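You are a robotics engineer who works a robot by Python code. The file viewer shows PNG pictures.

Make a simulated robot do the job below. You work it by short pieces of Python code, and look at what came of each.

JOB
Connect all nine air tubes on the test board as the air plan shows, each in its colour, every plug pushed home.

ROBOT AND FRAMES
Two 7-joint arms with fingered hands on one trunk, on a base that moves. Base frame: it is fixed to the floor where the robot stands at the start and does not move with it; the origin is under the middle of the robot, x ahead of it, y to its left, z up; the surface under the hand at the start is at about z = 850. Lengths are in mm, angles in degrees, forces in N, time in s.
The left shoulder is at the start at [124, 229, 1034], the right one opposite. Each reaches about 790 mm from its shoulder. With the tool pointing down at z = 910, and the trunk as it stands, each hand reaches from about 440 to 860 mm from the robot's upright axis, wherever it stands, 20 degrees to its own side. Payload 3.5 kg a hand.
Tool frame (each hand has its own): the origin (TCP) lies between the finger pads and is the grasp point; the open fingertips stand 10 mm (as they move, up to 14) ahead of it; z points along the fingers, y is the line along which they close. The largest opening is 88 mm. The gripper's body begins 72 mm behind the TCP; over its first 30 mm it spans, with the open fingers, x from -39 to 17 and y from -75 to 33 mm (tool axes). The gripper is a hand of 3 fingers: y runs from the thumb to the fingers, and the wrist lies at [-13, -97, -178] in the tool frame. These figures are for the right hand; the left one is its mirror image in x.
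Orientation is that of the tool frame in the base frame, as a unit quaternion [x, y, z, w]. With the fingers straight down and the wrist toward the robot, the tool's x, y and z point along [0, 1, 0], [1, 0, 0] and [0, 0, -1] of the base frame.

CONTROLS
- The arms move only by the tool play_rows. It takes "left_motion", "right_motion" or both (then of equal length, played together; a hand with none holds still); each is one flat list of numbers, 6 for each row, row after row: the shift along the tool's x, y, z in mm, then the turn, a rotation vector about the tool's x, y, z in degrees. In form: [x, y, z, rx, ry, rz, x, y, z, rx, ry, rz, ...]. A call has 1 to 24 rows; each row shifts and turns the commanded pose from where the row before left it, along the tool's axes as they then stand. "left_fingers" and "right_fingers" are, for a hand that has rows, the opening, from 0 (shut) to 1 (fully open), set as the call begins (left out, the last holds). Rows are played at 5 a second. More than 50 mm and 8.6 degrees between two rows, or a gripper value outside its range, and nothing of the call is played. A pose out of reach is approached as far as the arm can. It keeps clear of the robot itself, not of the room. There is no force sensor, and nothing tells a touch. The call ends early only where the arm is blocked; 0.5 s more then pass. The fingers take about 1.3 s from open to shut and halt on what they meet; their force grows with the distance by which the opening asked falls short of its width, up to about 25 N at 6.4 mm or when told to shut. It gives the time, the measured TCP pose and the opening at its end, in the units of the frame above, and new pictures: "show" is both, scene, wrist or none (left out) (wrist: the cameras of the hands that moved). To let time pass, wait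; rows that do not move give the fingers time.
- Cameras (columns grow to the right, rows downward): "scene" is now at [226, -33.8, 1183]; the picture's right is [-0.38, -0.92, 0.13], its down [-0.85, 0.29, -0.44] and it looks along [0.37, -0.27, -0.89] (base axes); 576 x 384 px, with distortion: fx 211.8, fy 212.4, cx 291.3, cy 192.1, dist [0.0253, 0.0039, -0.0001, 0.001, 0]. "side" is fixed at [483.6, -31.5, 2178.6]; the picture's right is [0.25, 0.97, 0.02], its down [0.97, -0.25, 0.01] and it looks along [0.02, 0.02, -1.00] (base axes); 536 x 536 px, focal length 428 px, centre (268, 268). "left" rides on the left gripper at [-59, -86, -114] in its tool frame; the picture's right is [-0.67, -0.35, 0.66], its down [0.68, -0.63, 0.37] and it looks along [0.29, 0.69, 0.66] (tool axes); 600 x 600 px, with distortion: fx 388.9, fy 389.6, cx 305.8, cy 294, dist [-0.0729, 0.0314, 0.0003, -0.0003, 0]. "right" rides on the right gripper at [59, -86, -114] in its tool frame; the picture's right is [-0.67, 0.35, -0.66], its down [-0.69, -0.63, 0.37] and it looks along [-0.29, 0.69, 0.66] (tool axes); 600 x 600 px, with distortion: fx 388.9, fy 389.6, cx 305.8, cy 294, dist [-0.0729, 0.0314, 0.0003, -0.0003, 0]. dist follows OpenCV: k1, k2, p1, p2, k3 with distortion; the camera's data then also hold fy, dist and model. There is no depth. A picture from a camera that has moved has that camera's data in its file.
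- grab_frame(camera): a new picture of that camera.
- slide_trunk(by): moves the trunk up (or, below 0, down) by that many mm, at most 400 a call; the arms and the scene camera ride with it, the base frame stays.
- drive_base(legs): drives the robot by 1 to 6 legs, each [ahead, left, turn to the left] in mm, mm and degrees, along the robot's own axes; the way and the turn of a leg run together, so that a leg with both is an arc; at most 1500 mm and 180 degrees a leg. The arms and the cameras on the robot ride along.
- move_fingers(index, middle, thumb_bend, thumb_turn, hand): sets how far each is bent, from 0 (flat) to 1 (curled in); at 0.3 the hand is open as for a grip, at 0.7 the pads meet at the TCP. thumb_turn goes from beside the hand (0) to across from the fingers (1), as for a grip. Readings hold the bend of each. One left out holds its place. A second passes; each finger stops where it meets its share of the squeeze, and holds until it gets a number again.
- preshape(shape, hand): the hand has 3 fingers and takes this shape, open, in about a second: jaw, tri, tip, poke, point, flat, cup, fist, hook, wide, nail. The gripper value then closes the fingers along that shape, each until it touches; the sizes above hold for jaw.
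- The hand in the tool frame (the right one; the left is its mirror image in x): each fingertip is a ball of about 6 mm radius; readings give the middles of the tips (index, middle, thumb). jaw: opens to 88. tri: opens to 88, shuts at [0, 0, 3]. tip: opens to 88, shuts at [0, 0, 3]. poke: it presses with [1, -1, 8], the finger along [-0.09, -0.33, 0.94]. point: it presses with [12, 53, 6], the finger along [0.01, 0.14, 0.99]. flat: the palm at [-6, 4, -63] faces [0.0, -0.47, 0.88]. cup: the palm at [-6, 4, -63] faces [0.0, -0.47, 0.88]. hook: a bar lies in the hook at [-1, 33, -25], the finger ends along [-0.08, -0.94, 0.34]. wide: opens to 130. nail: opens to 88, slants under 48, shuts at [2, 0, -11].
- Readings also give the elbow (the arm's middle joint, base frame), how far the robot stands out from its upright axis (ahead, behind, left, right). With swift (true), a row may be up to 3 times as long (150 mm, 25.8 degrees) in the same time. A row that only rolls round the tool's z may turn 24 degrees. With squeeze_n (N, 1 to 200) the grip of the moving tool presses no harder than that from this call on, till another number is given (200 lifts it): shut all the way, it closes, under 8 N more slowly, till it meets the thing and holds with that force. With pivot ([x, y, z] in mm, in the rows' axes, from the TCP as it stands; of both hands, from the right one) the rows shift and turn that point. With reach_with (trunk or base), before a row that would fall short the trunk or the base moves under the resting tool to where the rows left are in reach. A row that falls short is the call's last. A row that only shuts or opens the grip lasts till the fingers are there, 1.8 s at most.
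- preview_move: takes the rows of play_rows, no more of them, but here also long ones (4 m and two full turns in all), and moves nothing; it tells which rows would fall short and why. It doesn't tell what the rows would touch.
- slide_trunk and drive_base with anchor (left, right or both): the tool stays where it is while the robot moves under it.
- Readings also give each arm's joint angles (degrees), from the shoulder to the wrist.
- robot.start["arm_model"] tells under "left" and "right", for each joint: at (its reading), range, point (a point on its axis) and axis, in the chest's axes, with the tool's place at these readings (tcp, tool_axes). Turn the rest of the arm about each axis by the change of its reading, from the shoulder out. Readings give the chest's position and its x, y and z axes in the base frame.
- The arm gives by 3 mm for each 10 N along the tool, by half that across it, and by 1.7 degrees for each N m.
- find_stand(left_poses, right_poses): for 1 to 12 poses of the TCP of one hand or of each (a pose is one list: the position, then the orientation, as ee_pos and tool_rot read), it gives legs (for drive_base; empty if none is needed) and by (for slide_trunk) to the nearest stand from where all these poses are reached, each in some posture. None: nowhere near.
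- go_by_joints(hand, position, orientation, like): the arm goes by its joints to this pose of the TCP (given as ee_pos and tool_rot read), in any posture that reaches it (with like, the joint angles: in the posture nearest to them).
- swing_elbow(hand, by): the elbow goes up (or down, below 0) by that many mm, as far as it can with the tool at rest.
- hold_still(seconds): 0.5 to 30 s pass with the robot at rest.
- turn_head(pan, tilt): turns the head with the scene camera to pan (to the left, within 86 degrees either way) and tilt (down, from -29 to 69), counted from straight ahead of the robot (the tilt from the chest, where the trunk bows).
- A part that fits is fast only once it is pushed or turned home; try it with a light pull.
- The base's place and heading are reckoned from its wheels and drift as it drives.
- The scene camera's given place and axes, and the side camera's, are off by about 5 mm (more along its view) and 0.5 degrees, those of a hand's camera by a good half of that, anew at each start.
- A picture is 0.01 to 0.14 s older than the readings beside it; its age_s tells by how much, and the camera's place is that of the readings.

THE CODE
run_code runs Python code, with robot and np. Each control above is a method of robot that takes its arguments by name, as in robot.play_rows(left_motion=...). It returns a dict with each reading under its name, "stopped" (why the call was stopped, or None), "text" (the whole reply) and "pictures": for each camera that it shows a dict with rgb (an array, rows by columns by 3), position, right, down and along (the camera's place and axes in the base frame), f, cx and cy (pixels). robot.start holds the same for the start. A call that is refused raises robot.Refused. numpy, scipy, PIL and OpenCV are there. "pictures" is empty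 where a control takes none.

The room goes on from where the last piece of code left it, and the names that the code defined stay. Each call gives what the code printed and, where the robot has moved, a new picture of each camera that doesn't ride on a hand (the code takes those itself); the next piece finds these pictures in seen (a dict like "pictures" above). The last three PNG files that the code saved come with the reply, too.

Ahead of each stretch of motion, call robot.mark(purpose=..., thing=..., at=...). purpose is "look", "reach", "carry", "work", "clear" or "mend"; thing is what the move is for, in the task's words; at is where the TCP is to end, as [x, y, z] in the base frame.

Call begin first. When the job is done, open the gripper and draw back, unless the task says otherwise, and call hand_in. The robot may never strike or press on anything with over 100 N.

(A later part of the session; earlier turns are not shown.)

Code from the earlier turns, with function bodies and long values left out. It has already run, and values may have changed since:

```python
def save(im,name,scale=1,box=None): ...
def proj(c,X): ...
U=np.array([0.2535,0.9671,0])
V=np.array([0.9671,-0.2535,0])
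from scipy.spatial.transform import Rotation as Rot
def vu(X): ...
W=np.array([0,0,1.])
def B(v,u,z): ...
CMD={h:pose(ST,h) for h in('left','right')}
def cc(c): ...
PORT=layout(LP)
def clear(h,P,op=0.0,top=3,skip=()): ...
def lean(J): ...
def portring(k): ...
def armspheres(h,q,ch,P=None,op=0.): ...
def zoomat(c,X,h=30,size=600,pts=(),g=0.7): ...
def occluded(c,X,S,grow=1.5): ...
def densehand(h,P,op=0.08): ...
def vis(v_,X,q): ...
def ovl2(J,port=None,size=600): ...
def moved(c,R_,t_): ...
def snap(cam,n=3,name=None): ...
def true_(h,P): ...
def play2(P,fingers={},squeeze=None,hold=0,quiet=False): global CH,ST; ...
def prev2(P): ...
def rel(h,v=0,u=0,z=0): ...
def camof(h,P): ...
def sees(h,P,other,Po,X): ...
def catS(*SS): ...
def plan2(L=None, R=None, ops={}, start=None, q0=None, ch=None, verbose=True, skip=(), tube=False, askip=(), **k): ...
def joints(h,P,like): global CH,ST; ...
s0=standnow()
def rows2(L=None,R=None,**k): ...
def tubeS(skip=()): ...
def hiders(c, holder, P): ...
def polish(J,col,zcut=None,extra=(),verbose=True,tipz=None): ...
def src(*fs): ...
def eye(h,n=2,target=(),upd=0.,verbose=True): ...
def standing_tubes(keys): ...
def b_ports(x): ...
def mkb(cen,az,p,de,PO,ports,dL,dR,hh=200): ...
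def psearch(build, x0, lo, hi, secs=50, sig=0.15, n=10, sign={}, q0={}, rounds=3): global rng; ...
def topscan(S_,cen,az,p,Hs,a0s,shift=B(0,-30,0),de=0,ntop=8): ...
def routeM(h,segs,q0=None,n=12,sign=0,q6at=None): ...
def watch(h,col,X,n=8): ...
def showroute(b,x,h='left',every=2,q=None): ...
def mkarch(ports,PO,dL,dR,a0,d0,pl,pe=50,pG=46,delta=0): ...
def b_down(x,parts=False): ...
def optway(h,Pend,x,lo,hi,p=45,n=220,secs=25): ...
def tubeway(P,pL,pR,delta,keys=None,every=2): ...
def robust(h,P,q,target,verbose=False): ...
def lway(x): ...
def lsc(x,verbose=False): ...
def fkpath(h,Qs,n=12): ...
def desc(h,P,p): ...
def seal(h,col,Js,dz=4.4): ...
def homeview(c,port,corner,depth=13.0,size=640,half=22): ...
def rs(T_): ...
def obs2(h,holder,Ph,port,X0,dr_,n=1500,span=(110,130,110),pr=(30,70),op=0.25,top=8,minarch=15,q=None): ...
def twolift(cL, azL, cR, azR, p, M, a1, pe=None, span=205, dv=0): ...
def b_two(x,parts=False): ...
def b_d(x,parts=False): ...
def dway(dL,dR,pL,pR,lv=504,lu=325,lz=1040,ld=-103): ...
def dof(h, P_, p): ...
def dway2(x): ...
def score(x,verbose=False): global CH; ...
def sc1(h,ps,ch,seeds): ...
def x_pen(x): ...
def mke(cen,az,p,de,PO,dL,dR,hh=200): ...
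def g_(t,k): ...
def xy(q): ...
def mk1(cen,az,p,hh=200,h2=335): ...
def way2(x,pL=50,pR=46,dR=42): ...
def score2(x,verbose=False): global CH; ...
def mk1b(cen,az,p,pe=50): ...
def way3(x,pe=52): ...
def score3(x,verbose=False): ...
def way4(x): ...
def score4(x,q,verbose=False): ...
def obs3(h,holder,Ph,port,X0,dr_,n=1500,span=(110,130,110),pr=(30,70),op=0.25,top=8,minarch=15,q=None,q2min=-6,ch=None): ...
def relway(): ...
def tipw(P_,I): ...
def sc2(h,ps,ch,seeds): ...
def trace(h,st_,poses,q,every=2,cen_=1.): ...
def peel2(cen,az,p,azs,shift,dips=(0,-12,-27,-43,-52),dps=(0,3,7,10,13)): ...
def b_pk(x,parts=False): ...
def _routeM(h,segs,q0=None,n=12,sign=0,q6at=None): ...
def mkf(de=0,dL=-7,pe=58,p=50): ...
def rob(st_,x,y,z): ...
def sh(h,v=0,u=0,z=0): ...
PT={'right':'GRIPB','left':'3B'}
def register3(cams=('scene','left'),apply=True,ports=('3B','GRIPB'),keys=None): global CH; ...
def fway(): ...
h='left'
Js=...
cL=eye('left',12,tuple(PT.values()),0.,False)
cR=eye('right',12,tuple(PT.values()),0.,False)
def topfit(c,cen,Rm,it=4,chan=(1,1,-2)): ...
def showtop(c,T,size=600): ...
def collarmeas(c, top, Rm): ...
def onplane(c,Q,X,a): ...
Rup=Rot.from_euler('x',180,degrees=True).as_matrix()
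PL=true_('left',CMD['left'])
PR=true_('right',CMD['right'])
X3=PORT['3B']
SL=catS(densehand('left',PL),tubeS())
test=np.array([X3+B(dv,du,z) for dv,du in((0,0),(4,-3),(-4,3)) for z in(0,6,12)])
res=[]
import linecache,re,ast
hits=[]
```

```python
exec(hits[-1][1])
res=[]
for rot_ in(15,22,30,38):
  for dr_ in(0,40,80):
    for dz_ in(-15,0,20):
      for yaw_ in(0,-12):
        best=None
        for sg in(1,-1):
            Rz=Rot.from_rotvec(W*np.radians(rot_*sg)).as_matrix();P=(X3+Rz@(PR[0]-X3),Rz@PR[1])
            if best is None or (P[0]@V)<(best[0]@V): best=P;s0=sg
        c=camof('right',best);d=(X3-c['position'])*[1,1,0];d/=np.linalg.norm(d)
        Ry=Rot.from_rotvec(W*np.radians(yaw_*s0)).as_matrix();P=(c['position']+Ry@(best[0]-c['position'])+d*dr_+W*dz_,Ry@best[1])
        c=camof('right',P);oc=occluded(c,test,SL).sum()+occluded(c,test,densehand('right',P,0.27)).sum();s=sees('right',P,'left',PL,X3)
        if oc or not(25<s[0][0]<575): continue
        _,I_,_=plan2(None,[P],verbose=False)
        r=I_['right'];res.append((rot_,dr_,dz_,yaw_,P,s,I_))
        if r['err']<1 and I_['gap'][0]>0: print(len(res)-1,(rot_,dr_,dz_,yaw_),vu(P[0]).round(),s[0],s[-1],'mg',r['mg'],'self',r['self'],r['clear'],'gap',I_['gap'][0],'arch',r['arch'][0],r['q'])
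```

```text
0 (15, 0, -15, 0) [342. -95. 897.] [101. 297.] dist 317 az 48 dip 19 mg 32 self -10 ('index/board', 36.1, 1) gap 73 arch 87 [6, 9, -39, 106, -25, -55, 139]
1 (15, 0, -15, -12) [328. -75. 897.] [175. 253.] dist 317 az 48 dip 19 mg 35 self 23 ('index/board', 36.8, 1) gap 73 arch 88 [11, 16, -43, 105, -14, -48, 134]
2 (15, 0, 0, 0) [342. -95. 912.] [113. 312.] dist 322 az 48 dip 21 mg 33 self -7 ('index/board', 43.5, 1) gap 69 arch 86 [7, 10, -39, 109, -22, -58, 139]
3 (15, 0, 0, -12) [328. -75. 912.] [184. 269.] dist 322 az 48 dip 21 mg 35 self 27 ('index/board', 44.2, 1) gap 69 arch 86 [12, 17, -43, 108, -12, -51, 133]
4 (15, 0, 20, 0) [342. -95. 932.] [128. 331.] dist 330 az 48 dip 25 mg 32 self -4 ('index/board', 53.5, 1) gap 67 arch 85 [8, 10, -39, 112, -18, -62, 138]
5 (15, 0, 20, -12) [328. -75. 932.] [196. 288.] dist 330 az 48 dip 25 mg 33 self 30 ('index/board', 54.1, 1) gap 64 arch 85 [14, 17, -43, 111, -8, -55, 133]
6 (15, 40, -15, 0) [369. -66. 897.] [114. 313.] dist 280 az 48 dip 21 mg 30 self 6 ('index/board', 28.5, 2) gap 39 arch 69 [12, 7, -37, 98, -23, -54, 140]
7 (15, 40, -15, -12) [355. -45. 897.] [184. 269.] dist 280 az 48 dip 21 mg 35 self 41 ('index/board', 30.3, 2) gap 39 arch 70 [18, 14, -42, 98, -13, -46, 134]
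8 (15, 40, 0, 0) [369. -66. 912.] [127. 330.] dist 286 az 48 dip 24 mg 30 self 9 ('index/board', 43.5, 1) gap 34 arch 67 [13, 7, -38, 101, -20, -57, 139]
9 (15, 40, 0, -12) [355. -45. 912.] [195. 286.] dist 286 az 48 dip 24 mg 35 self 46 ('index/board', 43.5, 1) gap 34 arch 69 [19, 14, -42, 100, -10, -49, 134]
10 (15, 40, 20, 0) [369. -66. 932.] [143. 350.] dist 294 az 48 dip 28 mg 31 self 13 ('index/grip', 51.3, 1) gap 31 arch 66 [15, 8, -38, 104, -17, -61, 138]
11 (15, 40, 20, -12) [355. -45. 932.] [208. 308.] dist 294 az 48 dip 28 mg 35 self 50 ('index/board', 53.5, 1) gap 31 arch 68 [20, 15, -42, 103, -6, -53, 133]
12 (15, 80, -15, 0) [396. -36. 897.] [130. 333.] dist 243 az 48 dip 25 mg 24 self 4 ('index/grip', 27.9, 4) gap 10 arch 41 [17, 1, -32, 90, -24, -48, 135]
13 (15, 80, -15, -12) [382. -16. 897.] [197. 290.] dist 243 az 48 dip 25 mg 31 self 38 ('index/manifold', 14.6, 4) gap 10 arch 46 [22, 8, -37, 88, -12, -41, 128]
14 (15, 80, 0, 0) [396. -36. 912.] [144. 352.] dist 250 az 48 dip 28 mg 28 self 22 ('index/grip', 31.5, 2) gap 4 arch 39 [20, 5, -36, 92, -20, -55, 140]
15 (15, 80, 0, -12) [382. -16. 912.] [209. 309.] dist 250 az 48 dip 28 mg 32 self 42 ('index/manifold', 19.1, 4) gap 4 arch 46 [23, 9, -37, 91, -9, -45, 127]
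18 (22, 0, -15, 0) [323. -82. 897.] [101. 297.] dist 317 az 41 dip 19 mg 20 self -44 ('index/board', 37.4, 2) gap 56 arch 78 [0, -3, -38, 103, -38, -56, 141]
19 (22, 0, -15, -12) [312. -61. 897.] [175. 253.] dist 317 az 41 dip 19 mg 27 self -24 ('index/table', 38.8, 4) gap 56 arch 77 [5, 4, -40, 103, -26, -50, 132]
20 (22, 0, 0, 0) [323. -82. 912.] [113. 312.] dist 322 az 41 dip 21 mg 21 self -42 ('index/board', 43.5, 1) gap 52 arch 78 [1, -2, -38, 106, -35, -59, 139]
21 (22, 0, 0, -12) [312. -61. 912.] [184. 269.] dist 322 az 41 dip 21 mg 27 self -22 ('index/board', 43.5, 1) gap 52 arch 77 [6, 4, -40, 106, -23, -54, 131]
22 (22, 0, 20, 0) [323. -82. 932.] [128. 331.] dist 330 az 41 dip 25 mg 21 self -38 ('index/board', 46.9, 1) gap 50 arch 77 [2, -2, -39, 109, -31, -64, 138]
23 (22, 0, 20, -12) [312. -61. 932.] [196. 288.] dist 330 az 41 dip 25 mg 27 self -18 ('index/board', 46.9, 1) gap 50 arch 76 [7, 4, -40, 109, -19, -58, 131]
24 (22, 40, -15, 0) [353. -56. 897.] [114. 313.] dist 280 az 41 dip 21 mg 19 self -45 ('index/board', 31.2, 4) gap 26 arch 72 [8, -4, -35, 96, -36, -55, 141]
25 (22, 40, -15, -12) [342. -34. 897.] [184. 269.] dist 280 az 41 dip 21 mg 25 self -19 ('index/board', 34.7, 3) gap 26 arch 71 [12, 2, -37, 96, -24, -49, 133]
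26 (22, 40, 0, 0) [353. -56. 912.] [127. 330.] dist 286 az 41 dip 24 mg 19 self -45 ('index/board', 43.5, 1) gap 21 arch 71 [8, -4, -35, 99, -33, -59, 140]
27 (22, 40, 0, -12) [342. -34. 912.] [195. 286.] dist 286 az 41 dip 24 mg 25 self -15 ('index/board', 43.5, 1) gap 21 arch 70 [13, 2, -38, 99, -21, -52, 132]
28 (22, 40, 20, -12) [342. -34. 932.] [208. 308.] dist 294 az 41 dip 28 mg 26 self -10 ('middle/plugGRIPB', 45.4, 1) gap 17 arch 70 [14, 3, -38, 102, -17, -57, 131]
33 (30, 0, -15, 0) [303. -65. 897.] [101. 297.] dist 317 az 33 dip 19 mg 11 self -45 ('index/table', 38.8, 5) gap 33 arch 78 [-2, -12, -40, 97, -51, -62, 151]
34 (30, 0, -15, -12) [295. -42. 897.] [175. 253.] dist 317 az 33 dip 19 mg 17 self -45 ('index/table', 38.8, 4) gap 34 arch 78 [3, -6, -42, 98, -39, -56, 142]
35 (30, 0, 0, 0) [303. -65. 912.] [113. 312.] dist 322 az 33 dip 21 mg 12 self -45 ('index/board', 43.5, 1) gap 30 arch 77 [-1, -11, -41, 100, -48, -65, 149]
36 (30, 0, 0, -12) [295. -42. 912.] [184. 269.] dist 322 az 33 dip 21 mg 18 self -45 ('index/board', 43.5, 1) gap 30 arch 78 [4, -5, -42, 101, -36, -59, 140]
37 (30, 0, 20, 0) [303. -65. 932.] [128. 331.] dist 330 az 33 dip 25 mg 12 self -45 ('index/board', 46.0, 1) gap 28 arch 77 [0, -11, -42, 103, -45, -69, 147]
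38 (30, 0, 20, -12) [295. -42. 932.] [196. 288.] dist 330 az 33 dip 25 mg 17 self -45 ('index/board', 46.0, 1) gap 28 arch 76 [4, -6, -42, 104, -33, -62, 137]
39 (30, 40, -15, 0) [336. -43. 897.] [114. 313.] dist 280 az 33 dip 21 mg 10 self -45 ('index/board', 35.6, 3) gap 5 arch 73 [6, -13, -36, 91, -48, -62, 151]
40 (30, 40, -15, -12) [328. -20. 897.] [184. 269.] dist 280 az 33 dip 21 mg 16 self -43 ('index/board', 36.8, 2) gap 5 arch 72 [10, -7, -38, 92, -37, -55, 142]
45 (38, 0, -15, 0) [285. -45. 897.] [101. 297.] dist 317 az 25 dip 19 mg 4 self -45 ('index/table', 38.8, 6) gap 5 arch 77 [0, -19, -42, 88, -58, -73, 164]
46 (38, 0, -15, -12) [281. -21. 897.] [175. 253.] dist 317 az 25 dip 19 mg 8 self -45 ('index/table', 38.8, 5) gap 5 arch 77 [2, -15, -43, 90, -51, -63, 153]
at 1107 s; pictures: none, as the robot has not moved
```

```python
res=[]
for rot_ in(22,28,34):
  for dr_ in(10,35,60):
    for dz_ in(-15,5):
      for yaw_ in(-22,-30,-38):
        Rz=Rot.from_rotvec(W*np.radians(rot_*s0)).as_matrix();best=(X3+Rz@(PR[0]-X3),Rz@PR[1])
        c=camof('right',best);d=(X3-c['position'])*[1,1,0];d/=np.linalg.norm(d)
        Ry=Rot.from_rotvec(W*np.radians(yaw_*s0)).as_matrix();P=(c['position']+Ry@(best[0]-c['position'])+d*dr_+W*dz_,Ry@best[1])
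        c=camof('right',P);oc=(occluded(c,test,SL).sum(),occluded(c,test,densehand('right',P,0.27)).sum());s=sees('right',P,'left',PL,X3)
        if sum(oc)>0 or not(25<s[0][0]<575): continue
        _,I_,_=plan2(None,[P],verbose=False)
        r=I_['right'];res.append((rot_,dr_,dz_,yaw_,P,s,I_))
        if r['err']<1 and I_['gap'][0]>0 and r['self']>0: print(len(res)-1,(rot_,dr_,dz_,yaw_),vu(P[0]).round(),s[0],s[-1],'mg',r['mg'],'self',r['self'],r['clear'],'gap',I_['gap'][0],'arch',r['arch'][0],r['q'])
```

```text
0 (22, 10, -15, -22) [307. -38. 897.] [236. 227.] dist 308 az 41 dip 19 mg 32 self 7 ('index/table', 38.8, 4) gap 48 arch 76 [12, 9, -42, 101, -15, -45, 127]
1 (22, 10, -15, -30) [295. -27. 897.] [283. 206.] dist 308 az 41 dip 19 mg 35 self 26 ('index/table', 38.8, 5) gap 48 arch 75 [16, 12, -44, 100, -6, -41, 121]
2 (22, 10, -15, -38) [281. -18. 897.] [332. 187.] dist 307 az 41 dip 19 mg 36 self 51 ('index/table', 38.8, 5) gap 48 arch 76 [21, 17, -49, 99, 1, -36, 118]
3 (22, 10, 5, -22) [307. -38. 917.] [246. 248.] dist 315 az 41 dip 23 mg 32 self 11 ('index/board', 44.4, 1) gap 43 arch 75 [13, 9, -42, 105, -11, -50, 126]
4 (22, 10, 5, -30) [295. -27. 917.] [292. 228.] dist 315 az 41 dip 23 mg 36 self 30 ('index/board', 44.2, 1) gap 43 arch 75 [17, 13, -44, 104, -3, -45, 121]
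5 (22, 10, 5, -38) [281. -18. 917.] [339. 211.] dist 315 az 41 dip 23 mg 36 self 54 ('index/board', 44.2, 1) gap 39 arch 75 [22, 18, -48, 102, 5, -40, 118]
6 (22, 35, -15, -22) [326. -22. 897.] [241. 237.] dist 284 az 41 dip 21 mg 31 self 12 ('index/board', 37.2, 2) gap 31 arch 72 [16, 8, -41, 96, -13, -44, 127]
7 (22, 35, -15, -30) [314. -11. 897.] [287. 217.] dist 284 az 41 dip 21 mg 34 self 34 ('index/board', 38.4, 2) gap 31 arch 72 [20, 11, -43, 95, -5, -39, 121]
8 (22, 35, -15, -38) [300.  -2. 897.] [335. 199.] dist 284 az 41 dip 21 mg 36 self 62 ('index/table', 38.8, 5) gap 31 arch 73 [25, 16, -48, 94, 3, -34, 118]
9 (22, 35, 5, -22) [326. -22. 917.] [252. 260.] dist 292 az 41 dip 25 mg 31 self 17 ('index/board', 44.4, 1) gap 24 arch 71 [17, 8, -41, 100, -10, -49, 127]
10 (22, 35, 5, -30) [314. -11. 917.] [297. 241.] dist 292 az 41 dip 25 mg 35 self 39 ('palm/grip', 42.2, 1) gap 24 arch 71 [21, 12, -43, 99, -1, -43, 121]
11 (22, 35, 5, -38) [300.  -2. 917.] [343. 223.] dist 292 az 41 dip 25 mg 36 self 67 ('palm/grip', 42.4, 1) gap 24 arch 72 [26, 17, -48, 97, 6, -38, 118]
12 (22, 60, -15, -22) [344.  -6. 897.] [247. 250.] dist 261 az 41 dip 23 mg 30 self 23 ('index/manifold', 32.5, 4) gap 10 arch 67 [20, 7, -40, 91, -13, -42, 127]
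13 (22, 60, -15, -30) [332.   6. 897.] [292. 230.] dist 261 az 41 dip 23 mg 33 self 44 ('index/board', 36.4, 3) gap 10 arch 68 [24, 10, -43, 90, -4, -37, 121]
14 (22, 60, -15, -38) [319.  15. 897.] [339. 212.] dist 261 az 41 dip 23 mg 36 self 72 ('palm/board', 38.1, 4) gap 10 arch 70 [29, 15, -48, 88, 4, -32, 118]
15 (22, 60, 5, -22) [344.  -6. 917.] [259. 274.] dist 270 az 41 dip 27 mg 31 self 28 ('index/manifold', 37.1, 4) gap 2 arch 67 [21, 8, -40, 95, -9, -47, 127]
16 (22, 60, 5, -30) [332.   6. 917.] [302. 255.] dist 270 az 41 dip 27 mg 34 self 50 ('palm/grip', 40.2, 1) gap 2 arch 68 [25, 11, -43, 93, 0, -41, 121]
17 (22, 60, 5, -38) [319.  15. 917.] [348. 238.] dist 269 az 41 dip 27 mg 36 self 77 ('palm/grip', 40.4, 1) gap 2 arch 69 [30, 16, -48, 92, 7, -36, 118]
20 (28, 10, -15, -38) [273.  -1. 897.] [332. 187.] dist 307 az 35 dip 19 mg 31 self 7 ('index/table', 38.8, 6) gap 32 arch 75 [16, 8, -45, 97, -7, -40, 119]
23 (28, 10, 5, -38) [273.  -1. 917.] [339. 211.] dist 315 az 35 dip 23 mg 31 self 11 ('index/board', 44.0, 1) gap 26 arch 74 [17, 8, -45, 101, -4, -45, 119]
26 (28, 35, -15, -38) [294.  13. 897.] [335. 199.] dist 284 az 35 dip 21 mg 31 self 24 ('index/table', 38.8, 5) gap 13 arch 72 [21, 8, -45, 92, -6, -39, 121]
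28 (28, 35, 5, -30) [306.   3. 917.] [297. 241.] dist 292 az 35 dip 25 mg 27 self 1 ('palm/grip', 44.0, 1) gap 6 arch 71 [18, 4, -42, 97, -11, -48, 124]
29 (28, 35, 5, -38) [294.  13. 917.] [343. 223.] dist 292 az 35 dip 25 mg 32 self 29 ('palm/grip', 44.1, 1) gap 6 arch 72 [22, 9, -45, 96, -3, -43, 121]
at 1107 s; pictures: none, as the robot has not moved
```

```python
def obsP(rot_,dr_,dz_,yaw_):
    Rz=Rot.from_rotvec(W*np.radians(rot_*s0)).as_matrix();b_=(X3+Rz@(PR[0]-X3),Rz@PR[1]);c=camof('right',b_);d=(X3-c['position'])*[1,1,0];d/=np.linalg.norm(d)
    Ry=Rot.from_rotvec(W*np.radians(yaw_*s0)).as_matrix();return (c['position']+Ry@(b_[0]-c['position'])+d*dr_+W*dz_,Ry@b_[1])
Pn=obsP(25,28,-12,-35);c=camof('right',Pn);print(sees('right',Pn,'left',PL,X3),occluded(c,test,SL).sum(),occluded(c,test,densehand('right',Pn,0.27)).sum())
PP,I_,_=plan2(None,[Pn])
if prev2(PP) and I_['gap'][0]>15:
    robot.mark(purpose='look',thing='yellow tube plug at port 3B',at=[float(x) for x in Pn[0]])
    play2(PP)
    cR2=eye('right',12,tuple(PT.values()),0.,True);cL2=eye('left',12,tuple(PT.values()),0.,True)
    a=zoomat(cR2,PORT['3B']+W*6,25,700,g=0.6);b=zoomat(cR2,PORT['3B']+W*6,25,700,g=0.6,pts=[(r,(255,0,0)) for r in portring('3B')]+[(PORT['3B'],(255,0,0))])
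    save(np.hstack([a,b]),'a.png');save(cR2['rgb'],'b.png')
```

```text
(array([317., 206.]), 'occ', False, False, 'dist 292 az 38 dip 21') 0 0
   right {'err': 0.0, 'mg': 34, 'ez': 947, 'card': 319, 'self': 29, 'clear': ('index/board', 41.0, 2), 'q': [20, 11, -45, 96, -4, -40, 120], 'arch': (73, '3A-GRIPA', 1), 'archend': 113}
   {'gap': (25, 5), 'rows': 5}
every row is in reach
right vu [294.9  -3.  899.4] meas-cmd(vu) [ 0.5 -1.2  0.5] rot [-0.1  0.  -0.2] w 24.7 q [ 27  18 -55  97  -9 -44 139] elbow [ 196.9 -484.8  967.1] t 1108.5 stopped: None
right fix by 3B true-cmd [ 0.5 -1.4  1.5]
left fix by 3B true-cmd [-2.5  1.7  3.2]
at 1108 s; pictures: scene, side, a.png, b.png
```

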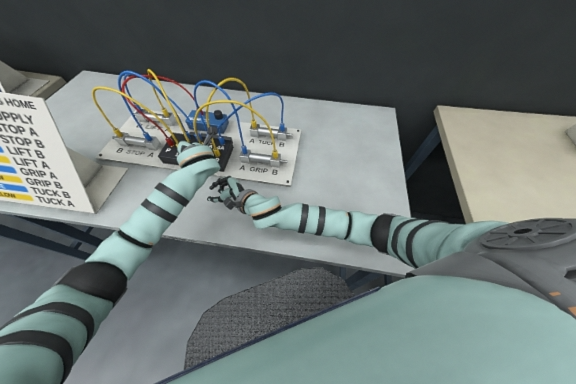

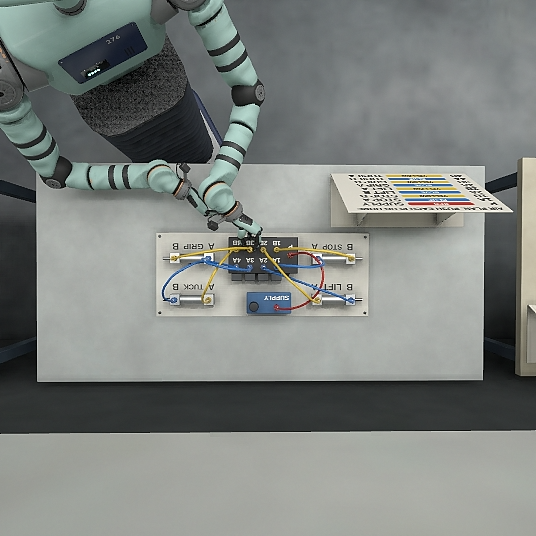

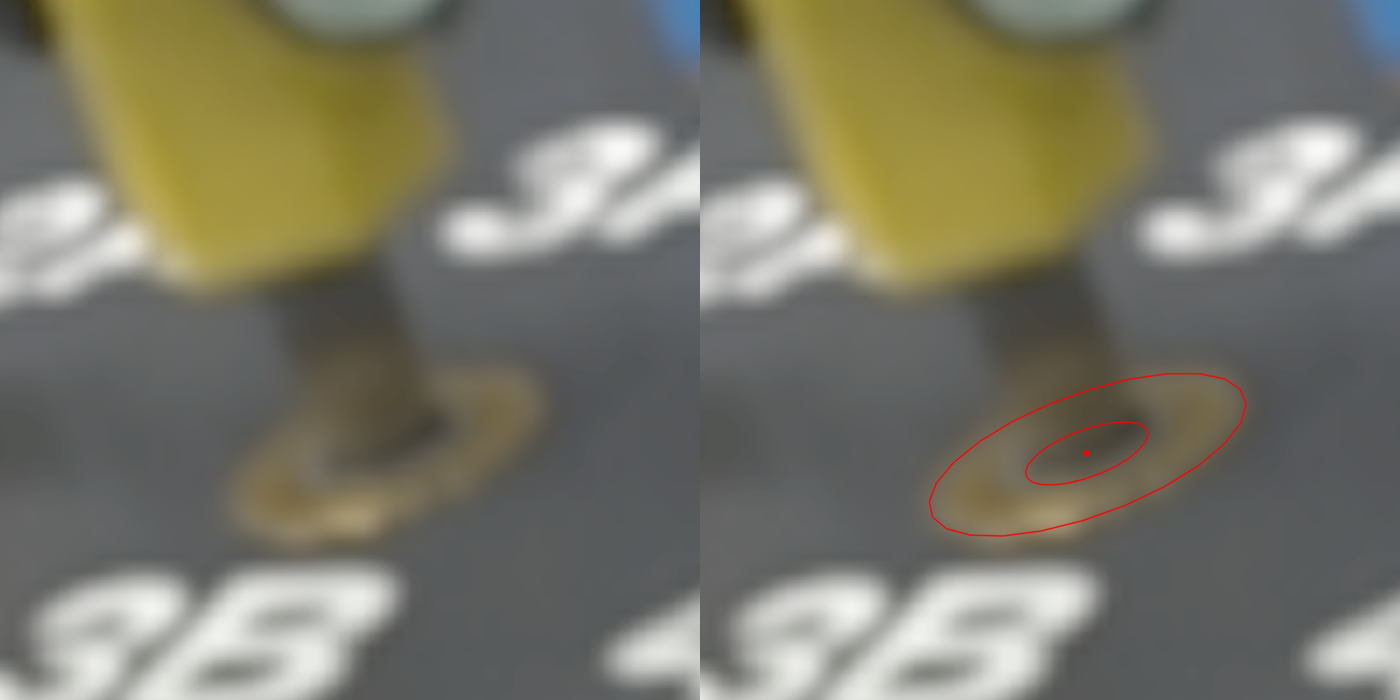

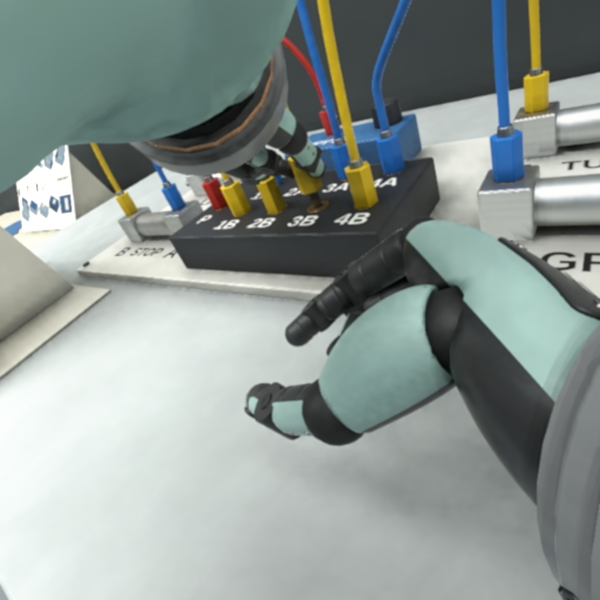

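```python
def fit3v(J,cown,cobs,extra,ln0,col='y',zcut=None):
    a=np.sin(np.radians(ln0[0]))*V+np.sin(np.radians(ln0[1]))*U;a=a-W*np.sqrt(1-a@a);R0=Rot.align_vectors([a],[J['Rw'][:,2]])[0].as_matrix()@J['Rw'];top=J['cw']-12.75*J['Rw'][:,2]
    K=dict(J);K.update(pic=cown,pic2=cobs,Rw=R0,cw=top+12.75*a)
    for i in range(2): K=polish(K,col,zcut,extra=extra,verbose=False)
    return K
for ln0 in((3.1,1.1),(1.5,-1.5),(4,3),(-0.4,-4.6)):
    K=fit3v(Js['left'],cL2,cR2,(cR,),ln0);print(ln0,'tip',vu(K['tw']-X3),'lean',lean(K).round(1),'c',vu(K['cw']-X3),'p %.1f yaw %.1f med %.2f'%(K['p'],np.degrees(np.arcsin(K['a'][1])),K['med']))
    if ln0==(3.1,1.1): K3=K
save(ovl2(K3,'3B',700),'a.png')
```

```text
(3.1, 1.1) tip [2.1 1.4 0.4] lean [3.8 1.8] c [ 0.3  0.6 26.9] p 42.8 yaw 1.0 med 0.15
(1.5, -1.5) tip [ 0.9  0.2 -0.4] lean [ 1.1 -1.5] c [ 0.4  0.9 26.2] p 45.4 yaw -2.4 med 0.24
(4, 3) tip [2.1 1.4 0.3] lean [3.7 1.6] c [ 0.3  0.6 26.8] p 42.9 yaw 0.9 med 0.14
(-0.4, -4.6) tip [ 0.9  0.1 -0.4] lean [ 1.1 -1.5] c [ 0.4  0.8 26.2] p 45.4 yaw -2.4 med 0.26
at 1108 s; pictures: a.png
```

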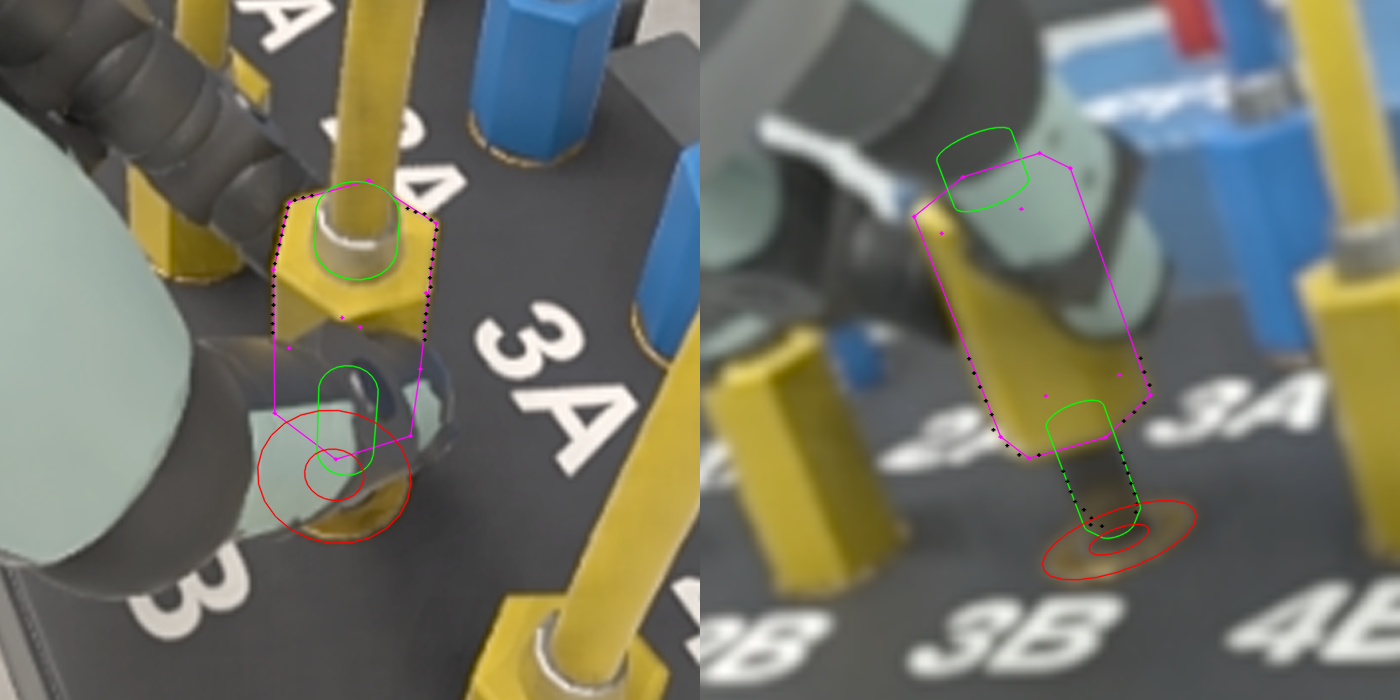

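```python
Js['left']=K3
w=[rel(h,0,0,2.2),rel(h,-1.2,-1.3,2.7)]
robot.mark(purpose='mend',thing='yellow tube plug over port 3B',at=[float(x) for x in w[-1][0]])
rows2(w,None)
def meas(n=3,zc=None,starts=((3,1.5),(0.5,1),(0,-1.5))):
    co=eye('left',6,tuple(PT.values()),0.,False);cb=eye('right',6,tuple(PT.values()),0.,False);J=dict(Js['left']);tp,tR=co['tool'];J['cw']=tp+tR@J['c'];J['Rw']=tR@J['R'];J['off']=co['off'];o=[]
    for ln0 in starts:
        K=fit3v(J,co,cb,(),ln0,zcut=zc);o.append(K);print(ln0,'tip',vu(K['tw']-X3),'lean',lean(K).round(1),'c',vu(K['cw']-X3),'p %.1f yaw %.1f med %.2f'%(K['p'],np.degrees(np.arcsin(K['a'][1])),K['med']))
    K=min(o,key=lambda k_:k_['med']);print('true-cmd',vu(co['off']),co['nfix'],cb['nfix'])
    save(np.hstack([ovl2(K,'3B',520),zoomat(cb,X3+W*6,25,520,g=0.6)]),'a.png');return K
K=meas()
```

```text
left vu [433.4  68.5 928.4] meas-cmd(vu) [-1.6  1.4  2. ] rot [-0.2  0.3 -0. ] w 11.1 q [ 43  16 -42  82  12 -88 153] elbow [  12.8   57.7 1017.4] t 1109.1 stopped: None
(3, 1.5) tip [1.4 1.  1.3] lean [1.9 2.3] c [ 0.5 -0.1 27.8] p 44.7 yaw 1.5 med 0.13
(0.5, 1) tip [1.4 1.  1.3] lean [2.  2.4] c [ 0.5 -0.1 27.8] p 44.6 yaw 1.5 med 0.11
(0, -1.5) tip [-2.8 -2.5  0.9] lean [-5.6 -4.4] c [-0.2 -0.5 27.2] p 51.8 yaw -5.8 med 0.23
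true-cmd [-2.1  1.7  2.1] 1 1
at 1109 s; pictures: scene, side, a.png
```

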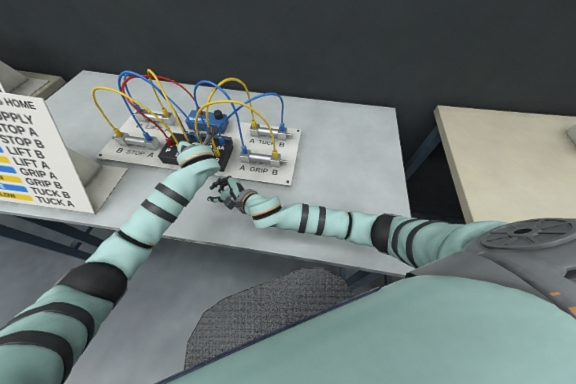

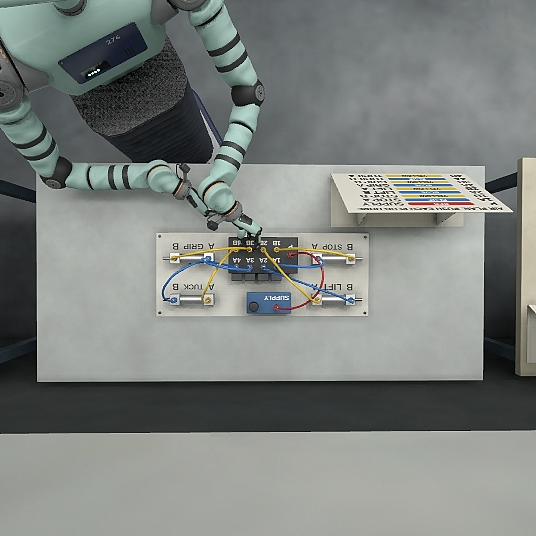

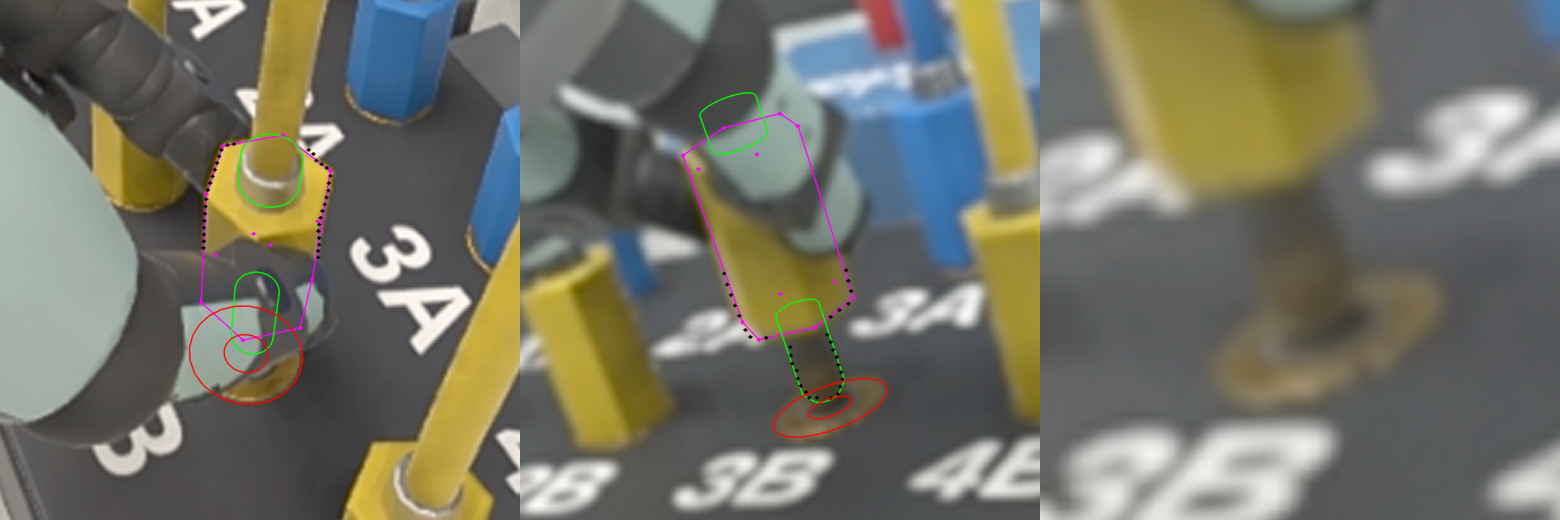

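```python
Js['left']=K
w=[rel(h,-1.1,-0.8,0),rel(h,-1.1,-0.8,-0.4),rel(h,-1.1,-0.8,-1.6),rel(h,-1.1,-0.8,-3.0)]
robot.mark(purpose='work',thing='yellow tube plug into port 3B',at=[float(x) for x in w[-1][0]])
rows2(w,None)
K=meas(zc=X3[2]+1.5,starts=((3,1.5),(1.5,2),(0,0)))
```

```text
left vu [432.2  66.1 925.4] meas-cmd(vu) [-1.7 -0.1  2. ] rot [-0.1  0.2 -0.1] w 11.1 q [ 43  16 -42  82  12 -88 153] elbow [  11.1   59.3 1015.4] t 1110.6 stopped: None
(3, 1.5) tip [-3.3 -4.6  2.8] lean [-0.7 -2. ] c [-3.  -3.7 29.3] p 46.9 yaw -3.1 med 0.13
(1.5, 2) tip [-3.1 -4.4  2.5] lean [-0.5 -2.1] c [-2.8 -3.4 29. ] p 46.8 yaw -3.2 med 0.14
(0, 0) tip [-3.3 -4.5  2.7] lean [-0.7 -2. ] c [-3.  -3.6 29.2] p 46.9 yaw -3.1 med 0.14
true-cmd [-3.4  1.5  3.7] 0 1
at 1111 s; pictures: scene, side, a.png
```

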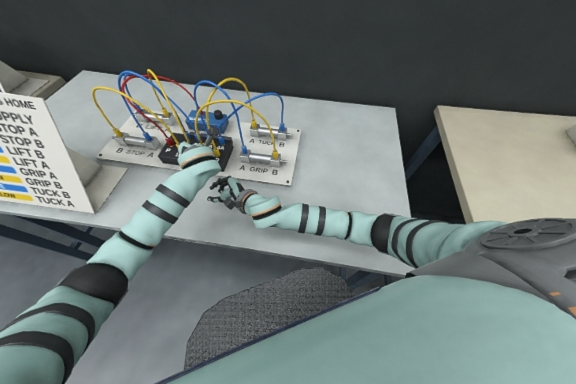

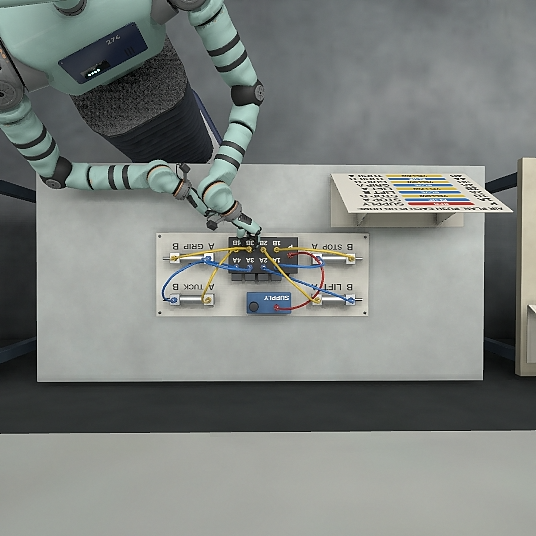

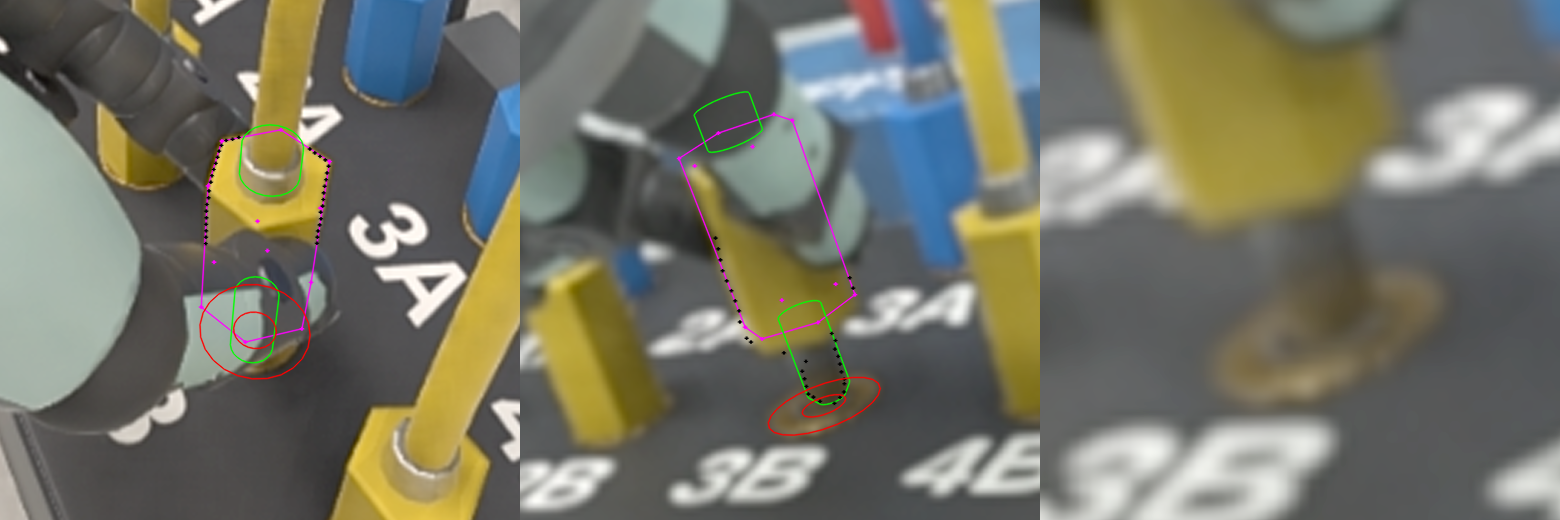

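```python
NB={}
def nbtops(c):
    o={}
    for p_,ch in(('4B',(1,1,-2)),('4A',(-2,0,2)),('2A',(-2,0,2))):
        best=None
        for R0 in ([NB[p_]] if p_ in NB else [Rup@Rot.from_euler('z',r_,degrees=True).as_matrix() for r_ in(0,15,30,45)]):
            try: T2=topfit(c,PORT[p_]+W*25.8+12.75*R0[:,2],R0,chan=ch,it=5)
            except Exception as e: continue
            if best is None or T2['rms']/T2['n']<best['rms']/best['n']: best=T2
        if best is not None: o[p_]=best
    return o
t0_=nbtops(cL);NB={p_:t['Rw'] for p_,t in t0_.items()}
def ownfix(c,verbose=True):
    for it in range(2):
        o=nbtops(c);k=cc(c);A_=[];b_=[]
        for p_,t in o.items():
            d=t['top']-k['position'];d/=np.linalg.norm(d);M=np.eye(3)-np.outer(d,d);A_.append(M);b_.append(M@(PORT[p_]+W*25.8-t['top']))
        A_.append(np.eye(3)*0.25);b_.append(np.zeros(3));x=np.linalg.lstsq(np.vstack(A_),np.concatenate(b_),rcond=None)[0];c=moved(c,np.eye(3),x)
    c['off']=c['tool'][0]-CMD['left'][0];c['nfix']=len(o)
    if verbose: print('own fix: true-cmd',vu(c['off']),'res',np.abs(np.vstack(A_)@x-np.concatenate(b_)).max().round(2),[t['n'] for t in o.values()])
    return c
def meas(zc=None,starts=((3,1.5),(0.5,1),(0,-1.5))):
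    co=ownfix(moved(snap('left',6),np.eye(3),B(0,0.3,-0.2)));cb=eye('right',6,tuple(PT.values()),0.,False);J=dict(Js['left']);tp,tR=co['tool'];J['cw']=tp+tR@J['c'];J['Rw']=tR@J['R'];J['off']=co['off'];o=[]
    for ln0 in starts:
        K=fit3v(J,co,cb,(),ln0,zcut=zc);o.append(K);print(ln0,'tip',vu(K['tw']-X3),'lean',lean(K).round(1),'c',vu(K['cw']-X3),'p %.1f yaw %.1f med %.2f'%(K['p'],np.degrees(np.arcsin(K['a'][1])),K['med']))
    K=min(o,key=lambda k_:k_['med'])
    save(np.hstack([ovl2(K,'3B',520),zoomat(cb,X3+W*6,25,520,g=0.6)]),'a.png');return K
K=meas(zc=X3[2]+1.5,starts=((3,1.5),(1.5,2),(0,0)))
```

```text
own fix: true-cmd [-1.8  1.4  1.9] res 0.56 [55, 57, 45]
(3, 1.5) tip [ 0.8 -0.9 -0.6] lean [2.4 2.3] c [-0.2 -1.9 25.9] p 44.1 yaw 1.4 med 0.12
(1.5, 2) tip [ 0.8 -0.9 -0.5] lean [2.3 2.2] c [-0.3 -2.  26. ] p 44.2 yaw 1.3 med 0.11
(0, 0) tip [ 0.8 -0.9 -0.5] lean [2.4 2.3] c [-0.3 -2.  26. ] p 44.1 yaw 1.4 med 0.11
at 1111 s; pictures: a.png
```

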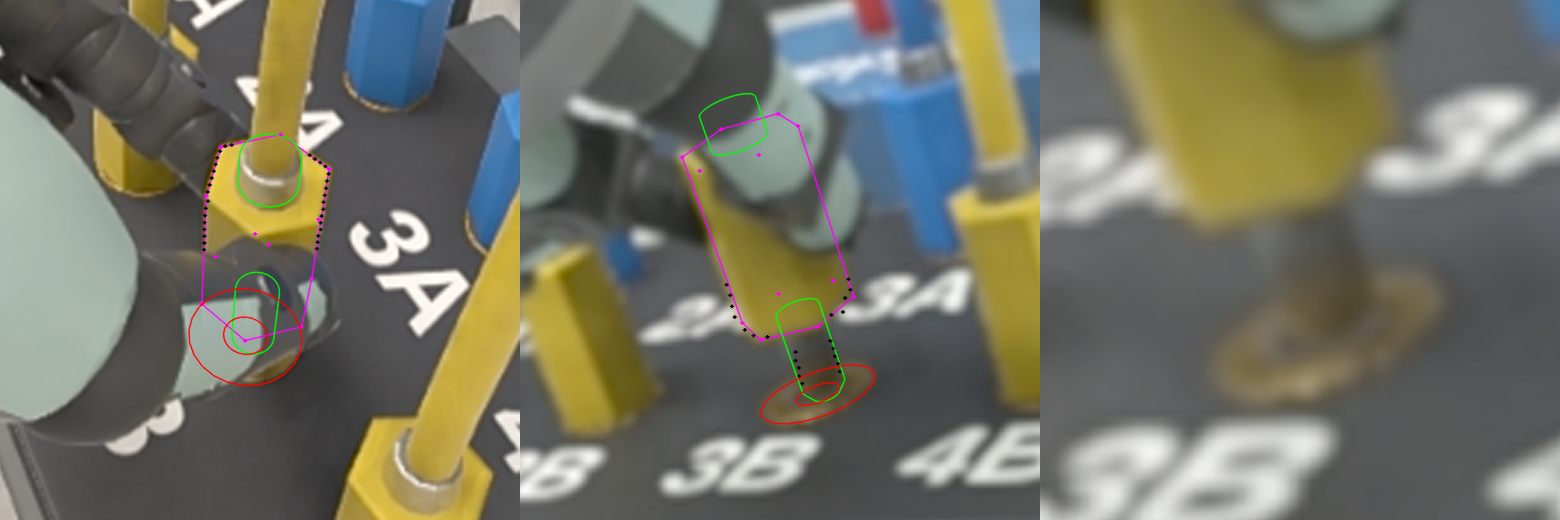

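```python
Js['left']=K
w=[rel(h,-0.3,0.4,0.2),rel(h,-0.6,0.9,0),rel(h,-0.6,0.9,-0.6),rel(h,-0.6,0.9,-1.4)]
rows2(w,None)
K=meas(zc=X3[2]+1.5,starts=((2.3,2.2),(1,1)))
```

```text
left vu [432.7  68.1 925.5] meas-cmd(vu) [-0.6  0.9  3.5] rot [-0.1  0.2 -0.1] w 11.1 q [ 42  16 -42  82  12 -88 153] elbow [   8.3   57.2 1016.3] t 1111.7 stopped: None
own fix: true-cmd [-1.7  2.1  2.3] res 0.56 [55, 57, 45]
(2.3, 2.2) tip [ 0.7  0.2 -1.6] lean [2.2 0.8] c [-0.4 -0.2 24.9] p 44.3 yaw 0.1 med 0.11
(1, 1) tip [ 0.7  0.2 -1.6] lean [2.3 0.9] c [-0.4 -0.2 24.9] p 44.2 yaw 0.2 med 0.12
at 1112 s; pictures: scene, side, a.png
```

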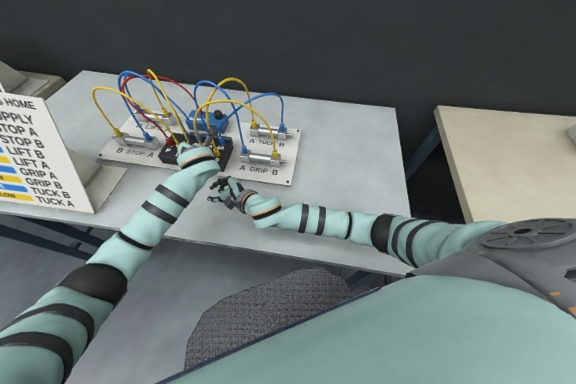

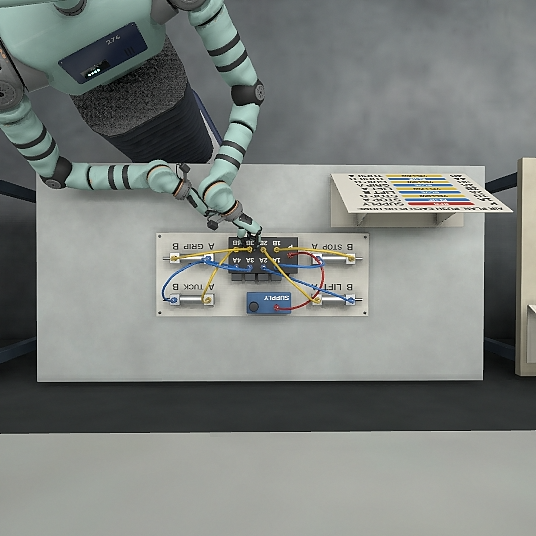

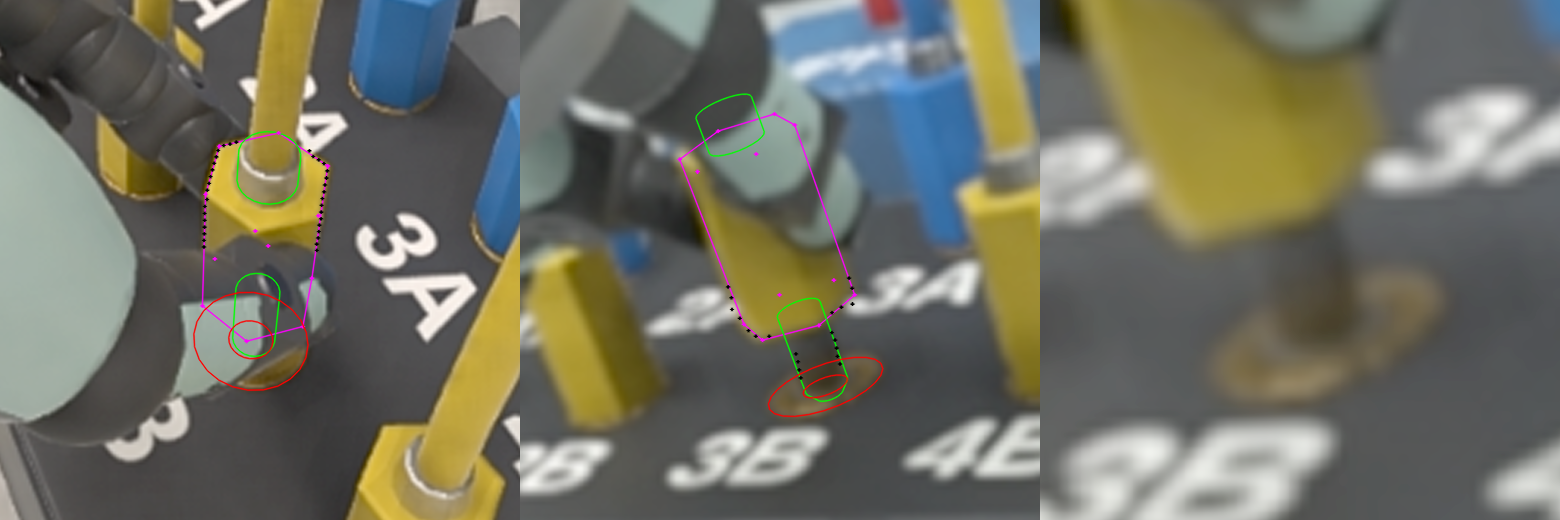

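```python
Js['left']=K
w=[rel(h,0.2,0.1,-2.3),rel(h,0.5,0.2,-4.6)]
rows2(w,None)
K=meas(zc=X3[2]+1.5,starts=((2.3,0.8),(0.5,0)))
```

```text
left vu [430.9  69.2 921.8] meas-cmd(vu) [-2.9  1.9  4.4] rot [-0.2  0.2 -0. ] w 10.9 q [ 42  16 -42  81  11 -87 153] elbow [   8.3   57.2 1016.3] t 1112.9 stopped: None
own fix: true-cmd [-2.2  2.9  3.1] res 0.61 [55, 57, 44]
(2.3, 0.8) tip [ 4.7  3.5 -5.7] lean [8.4 2.1] c [ 0.8  2.5 20.6] p 38.2 yaw 1.6 med 0.31
(0.5, 0) tip [ 1.3  0.8 -5.2] lean [ 3.7 -1.5] c [-0.4  1.5 21.2] p 42.7 yaw -2.4 med 0.12
at 1113 s; pictures: scene, side, a.png
```

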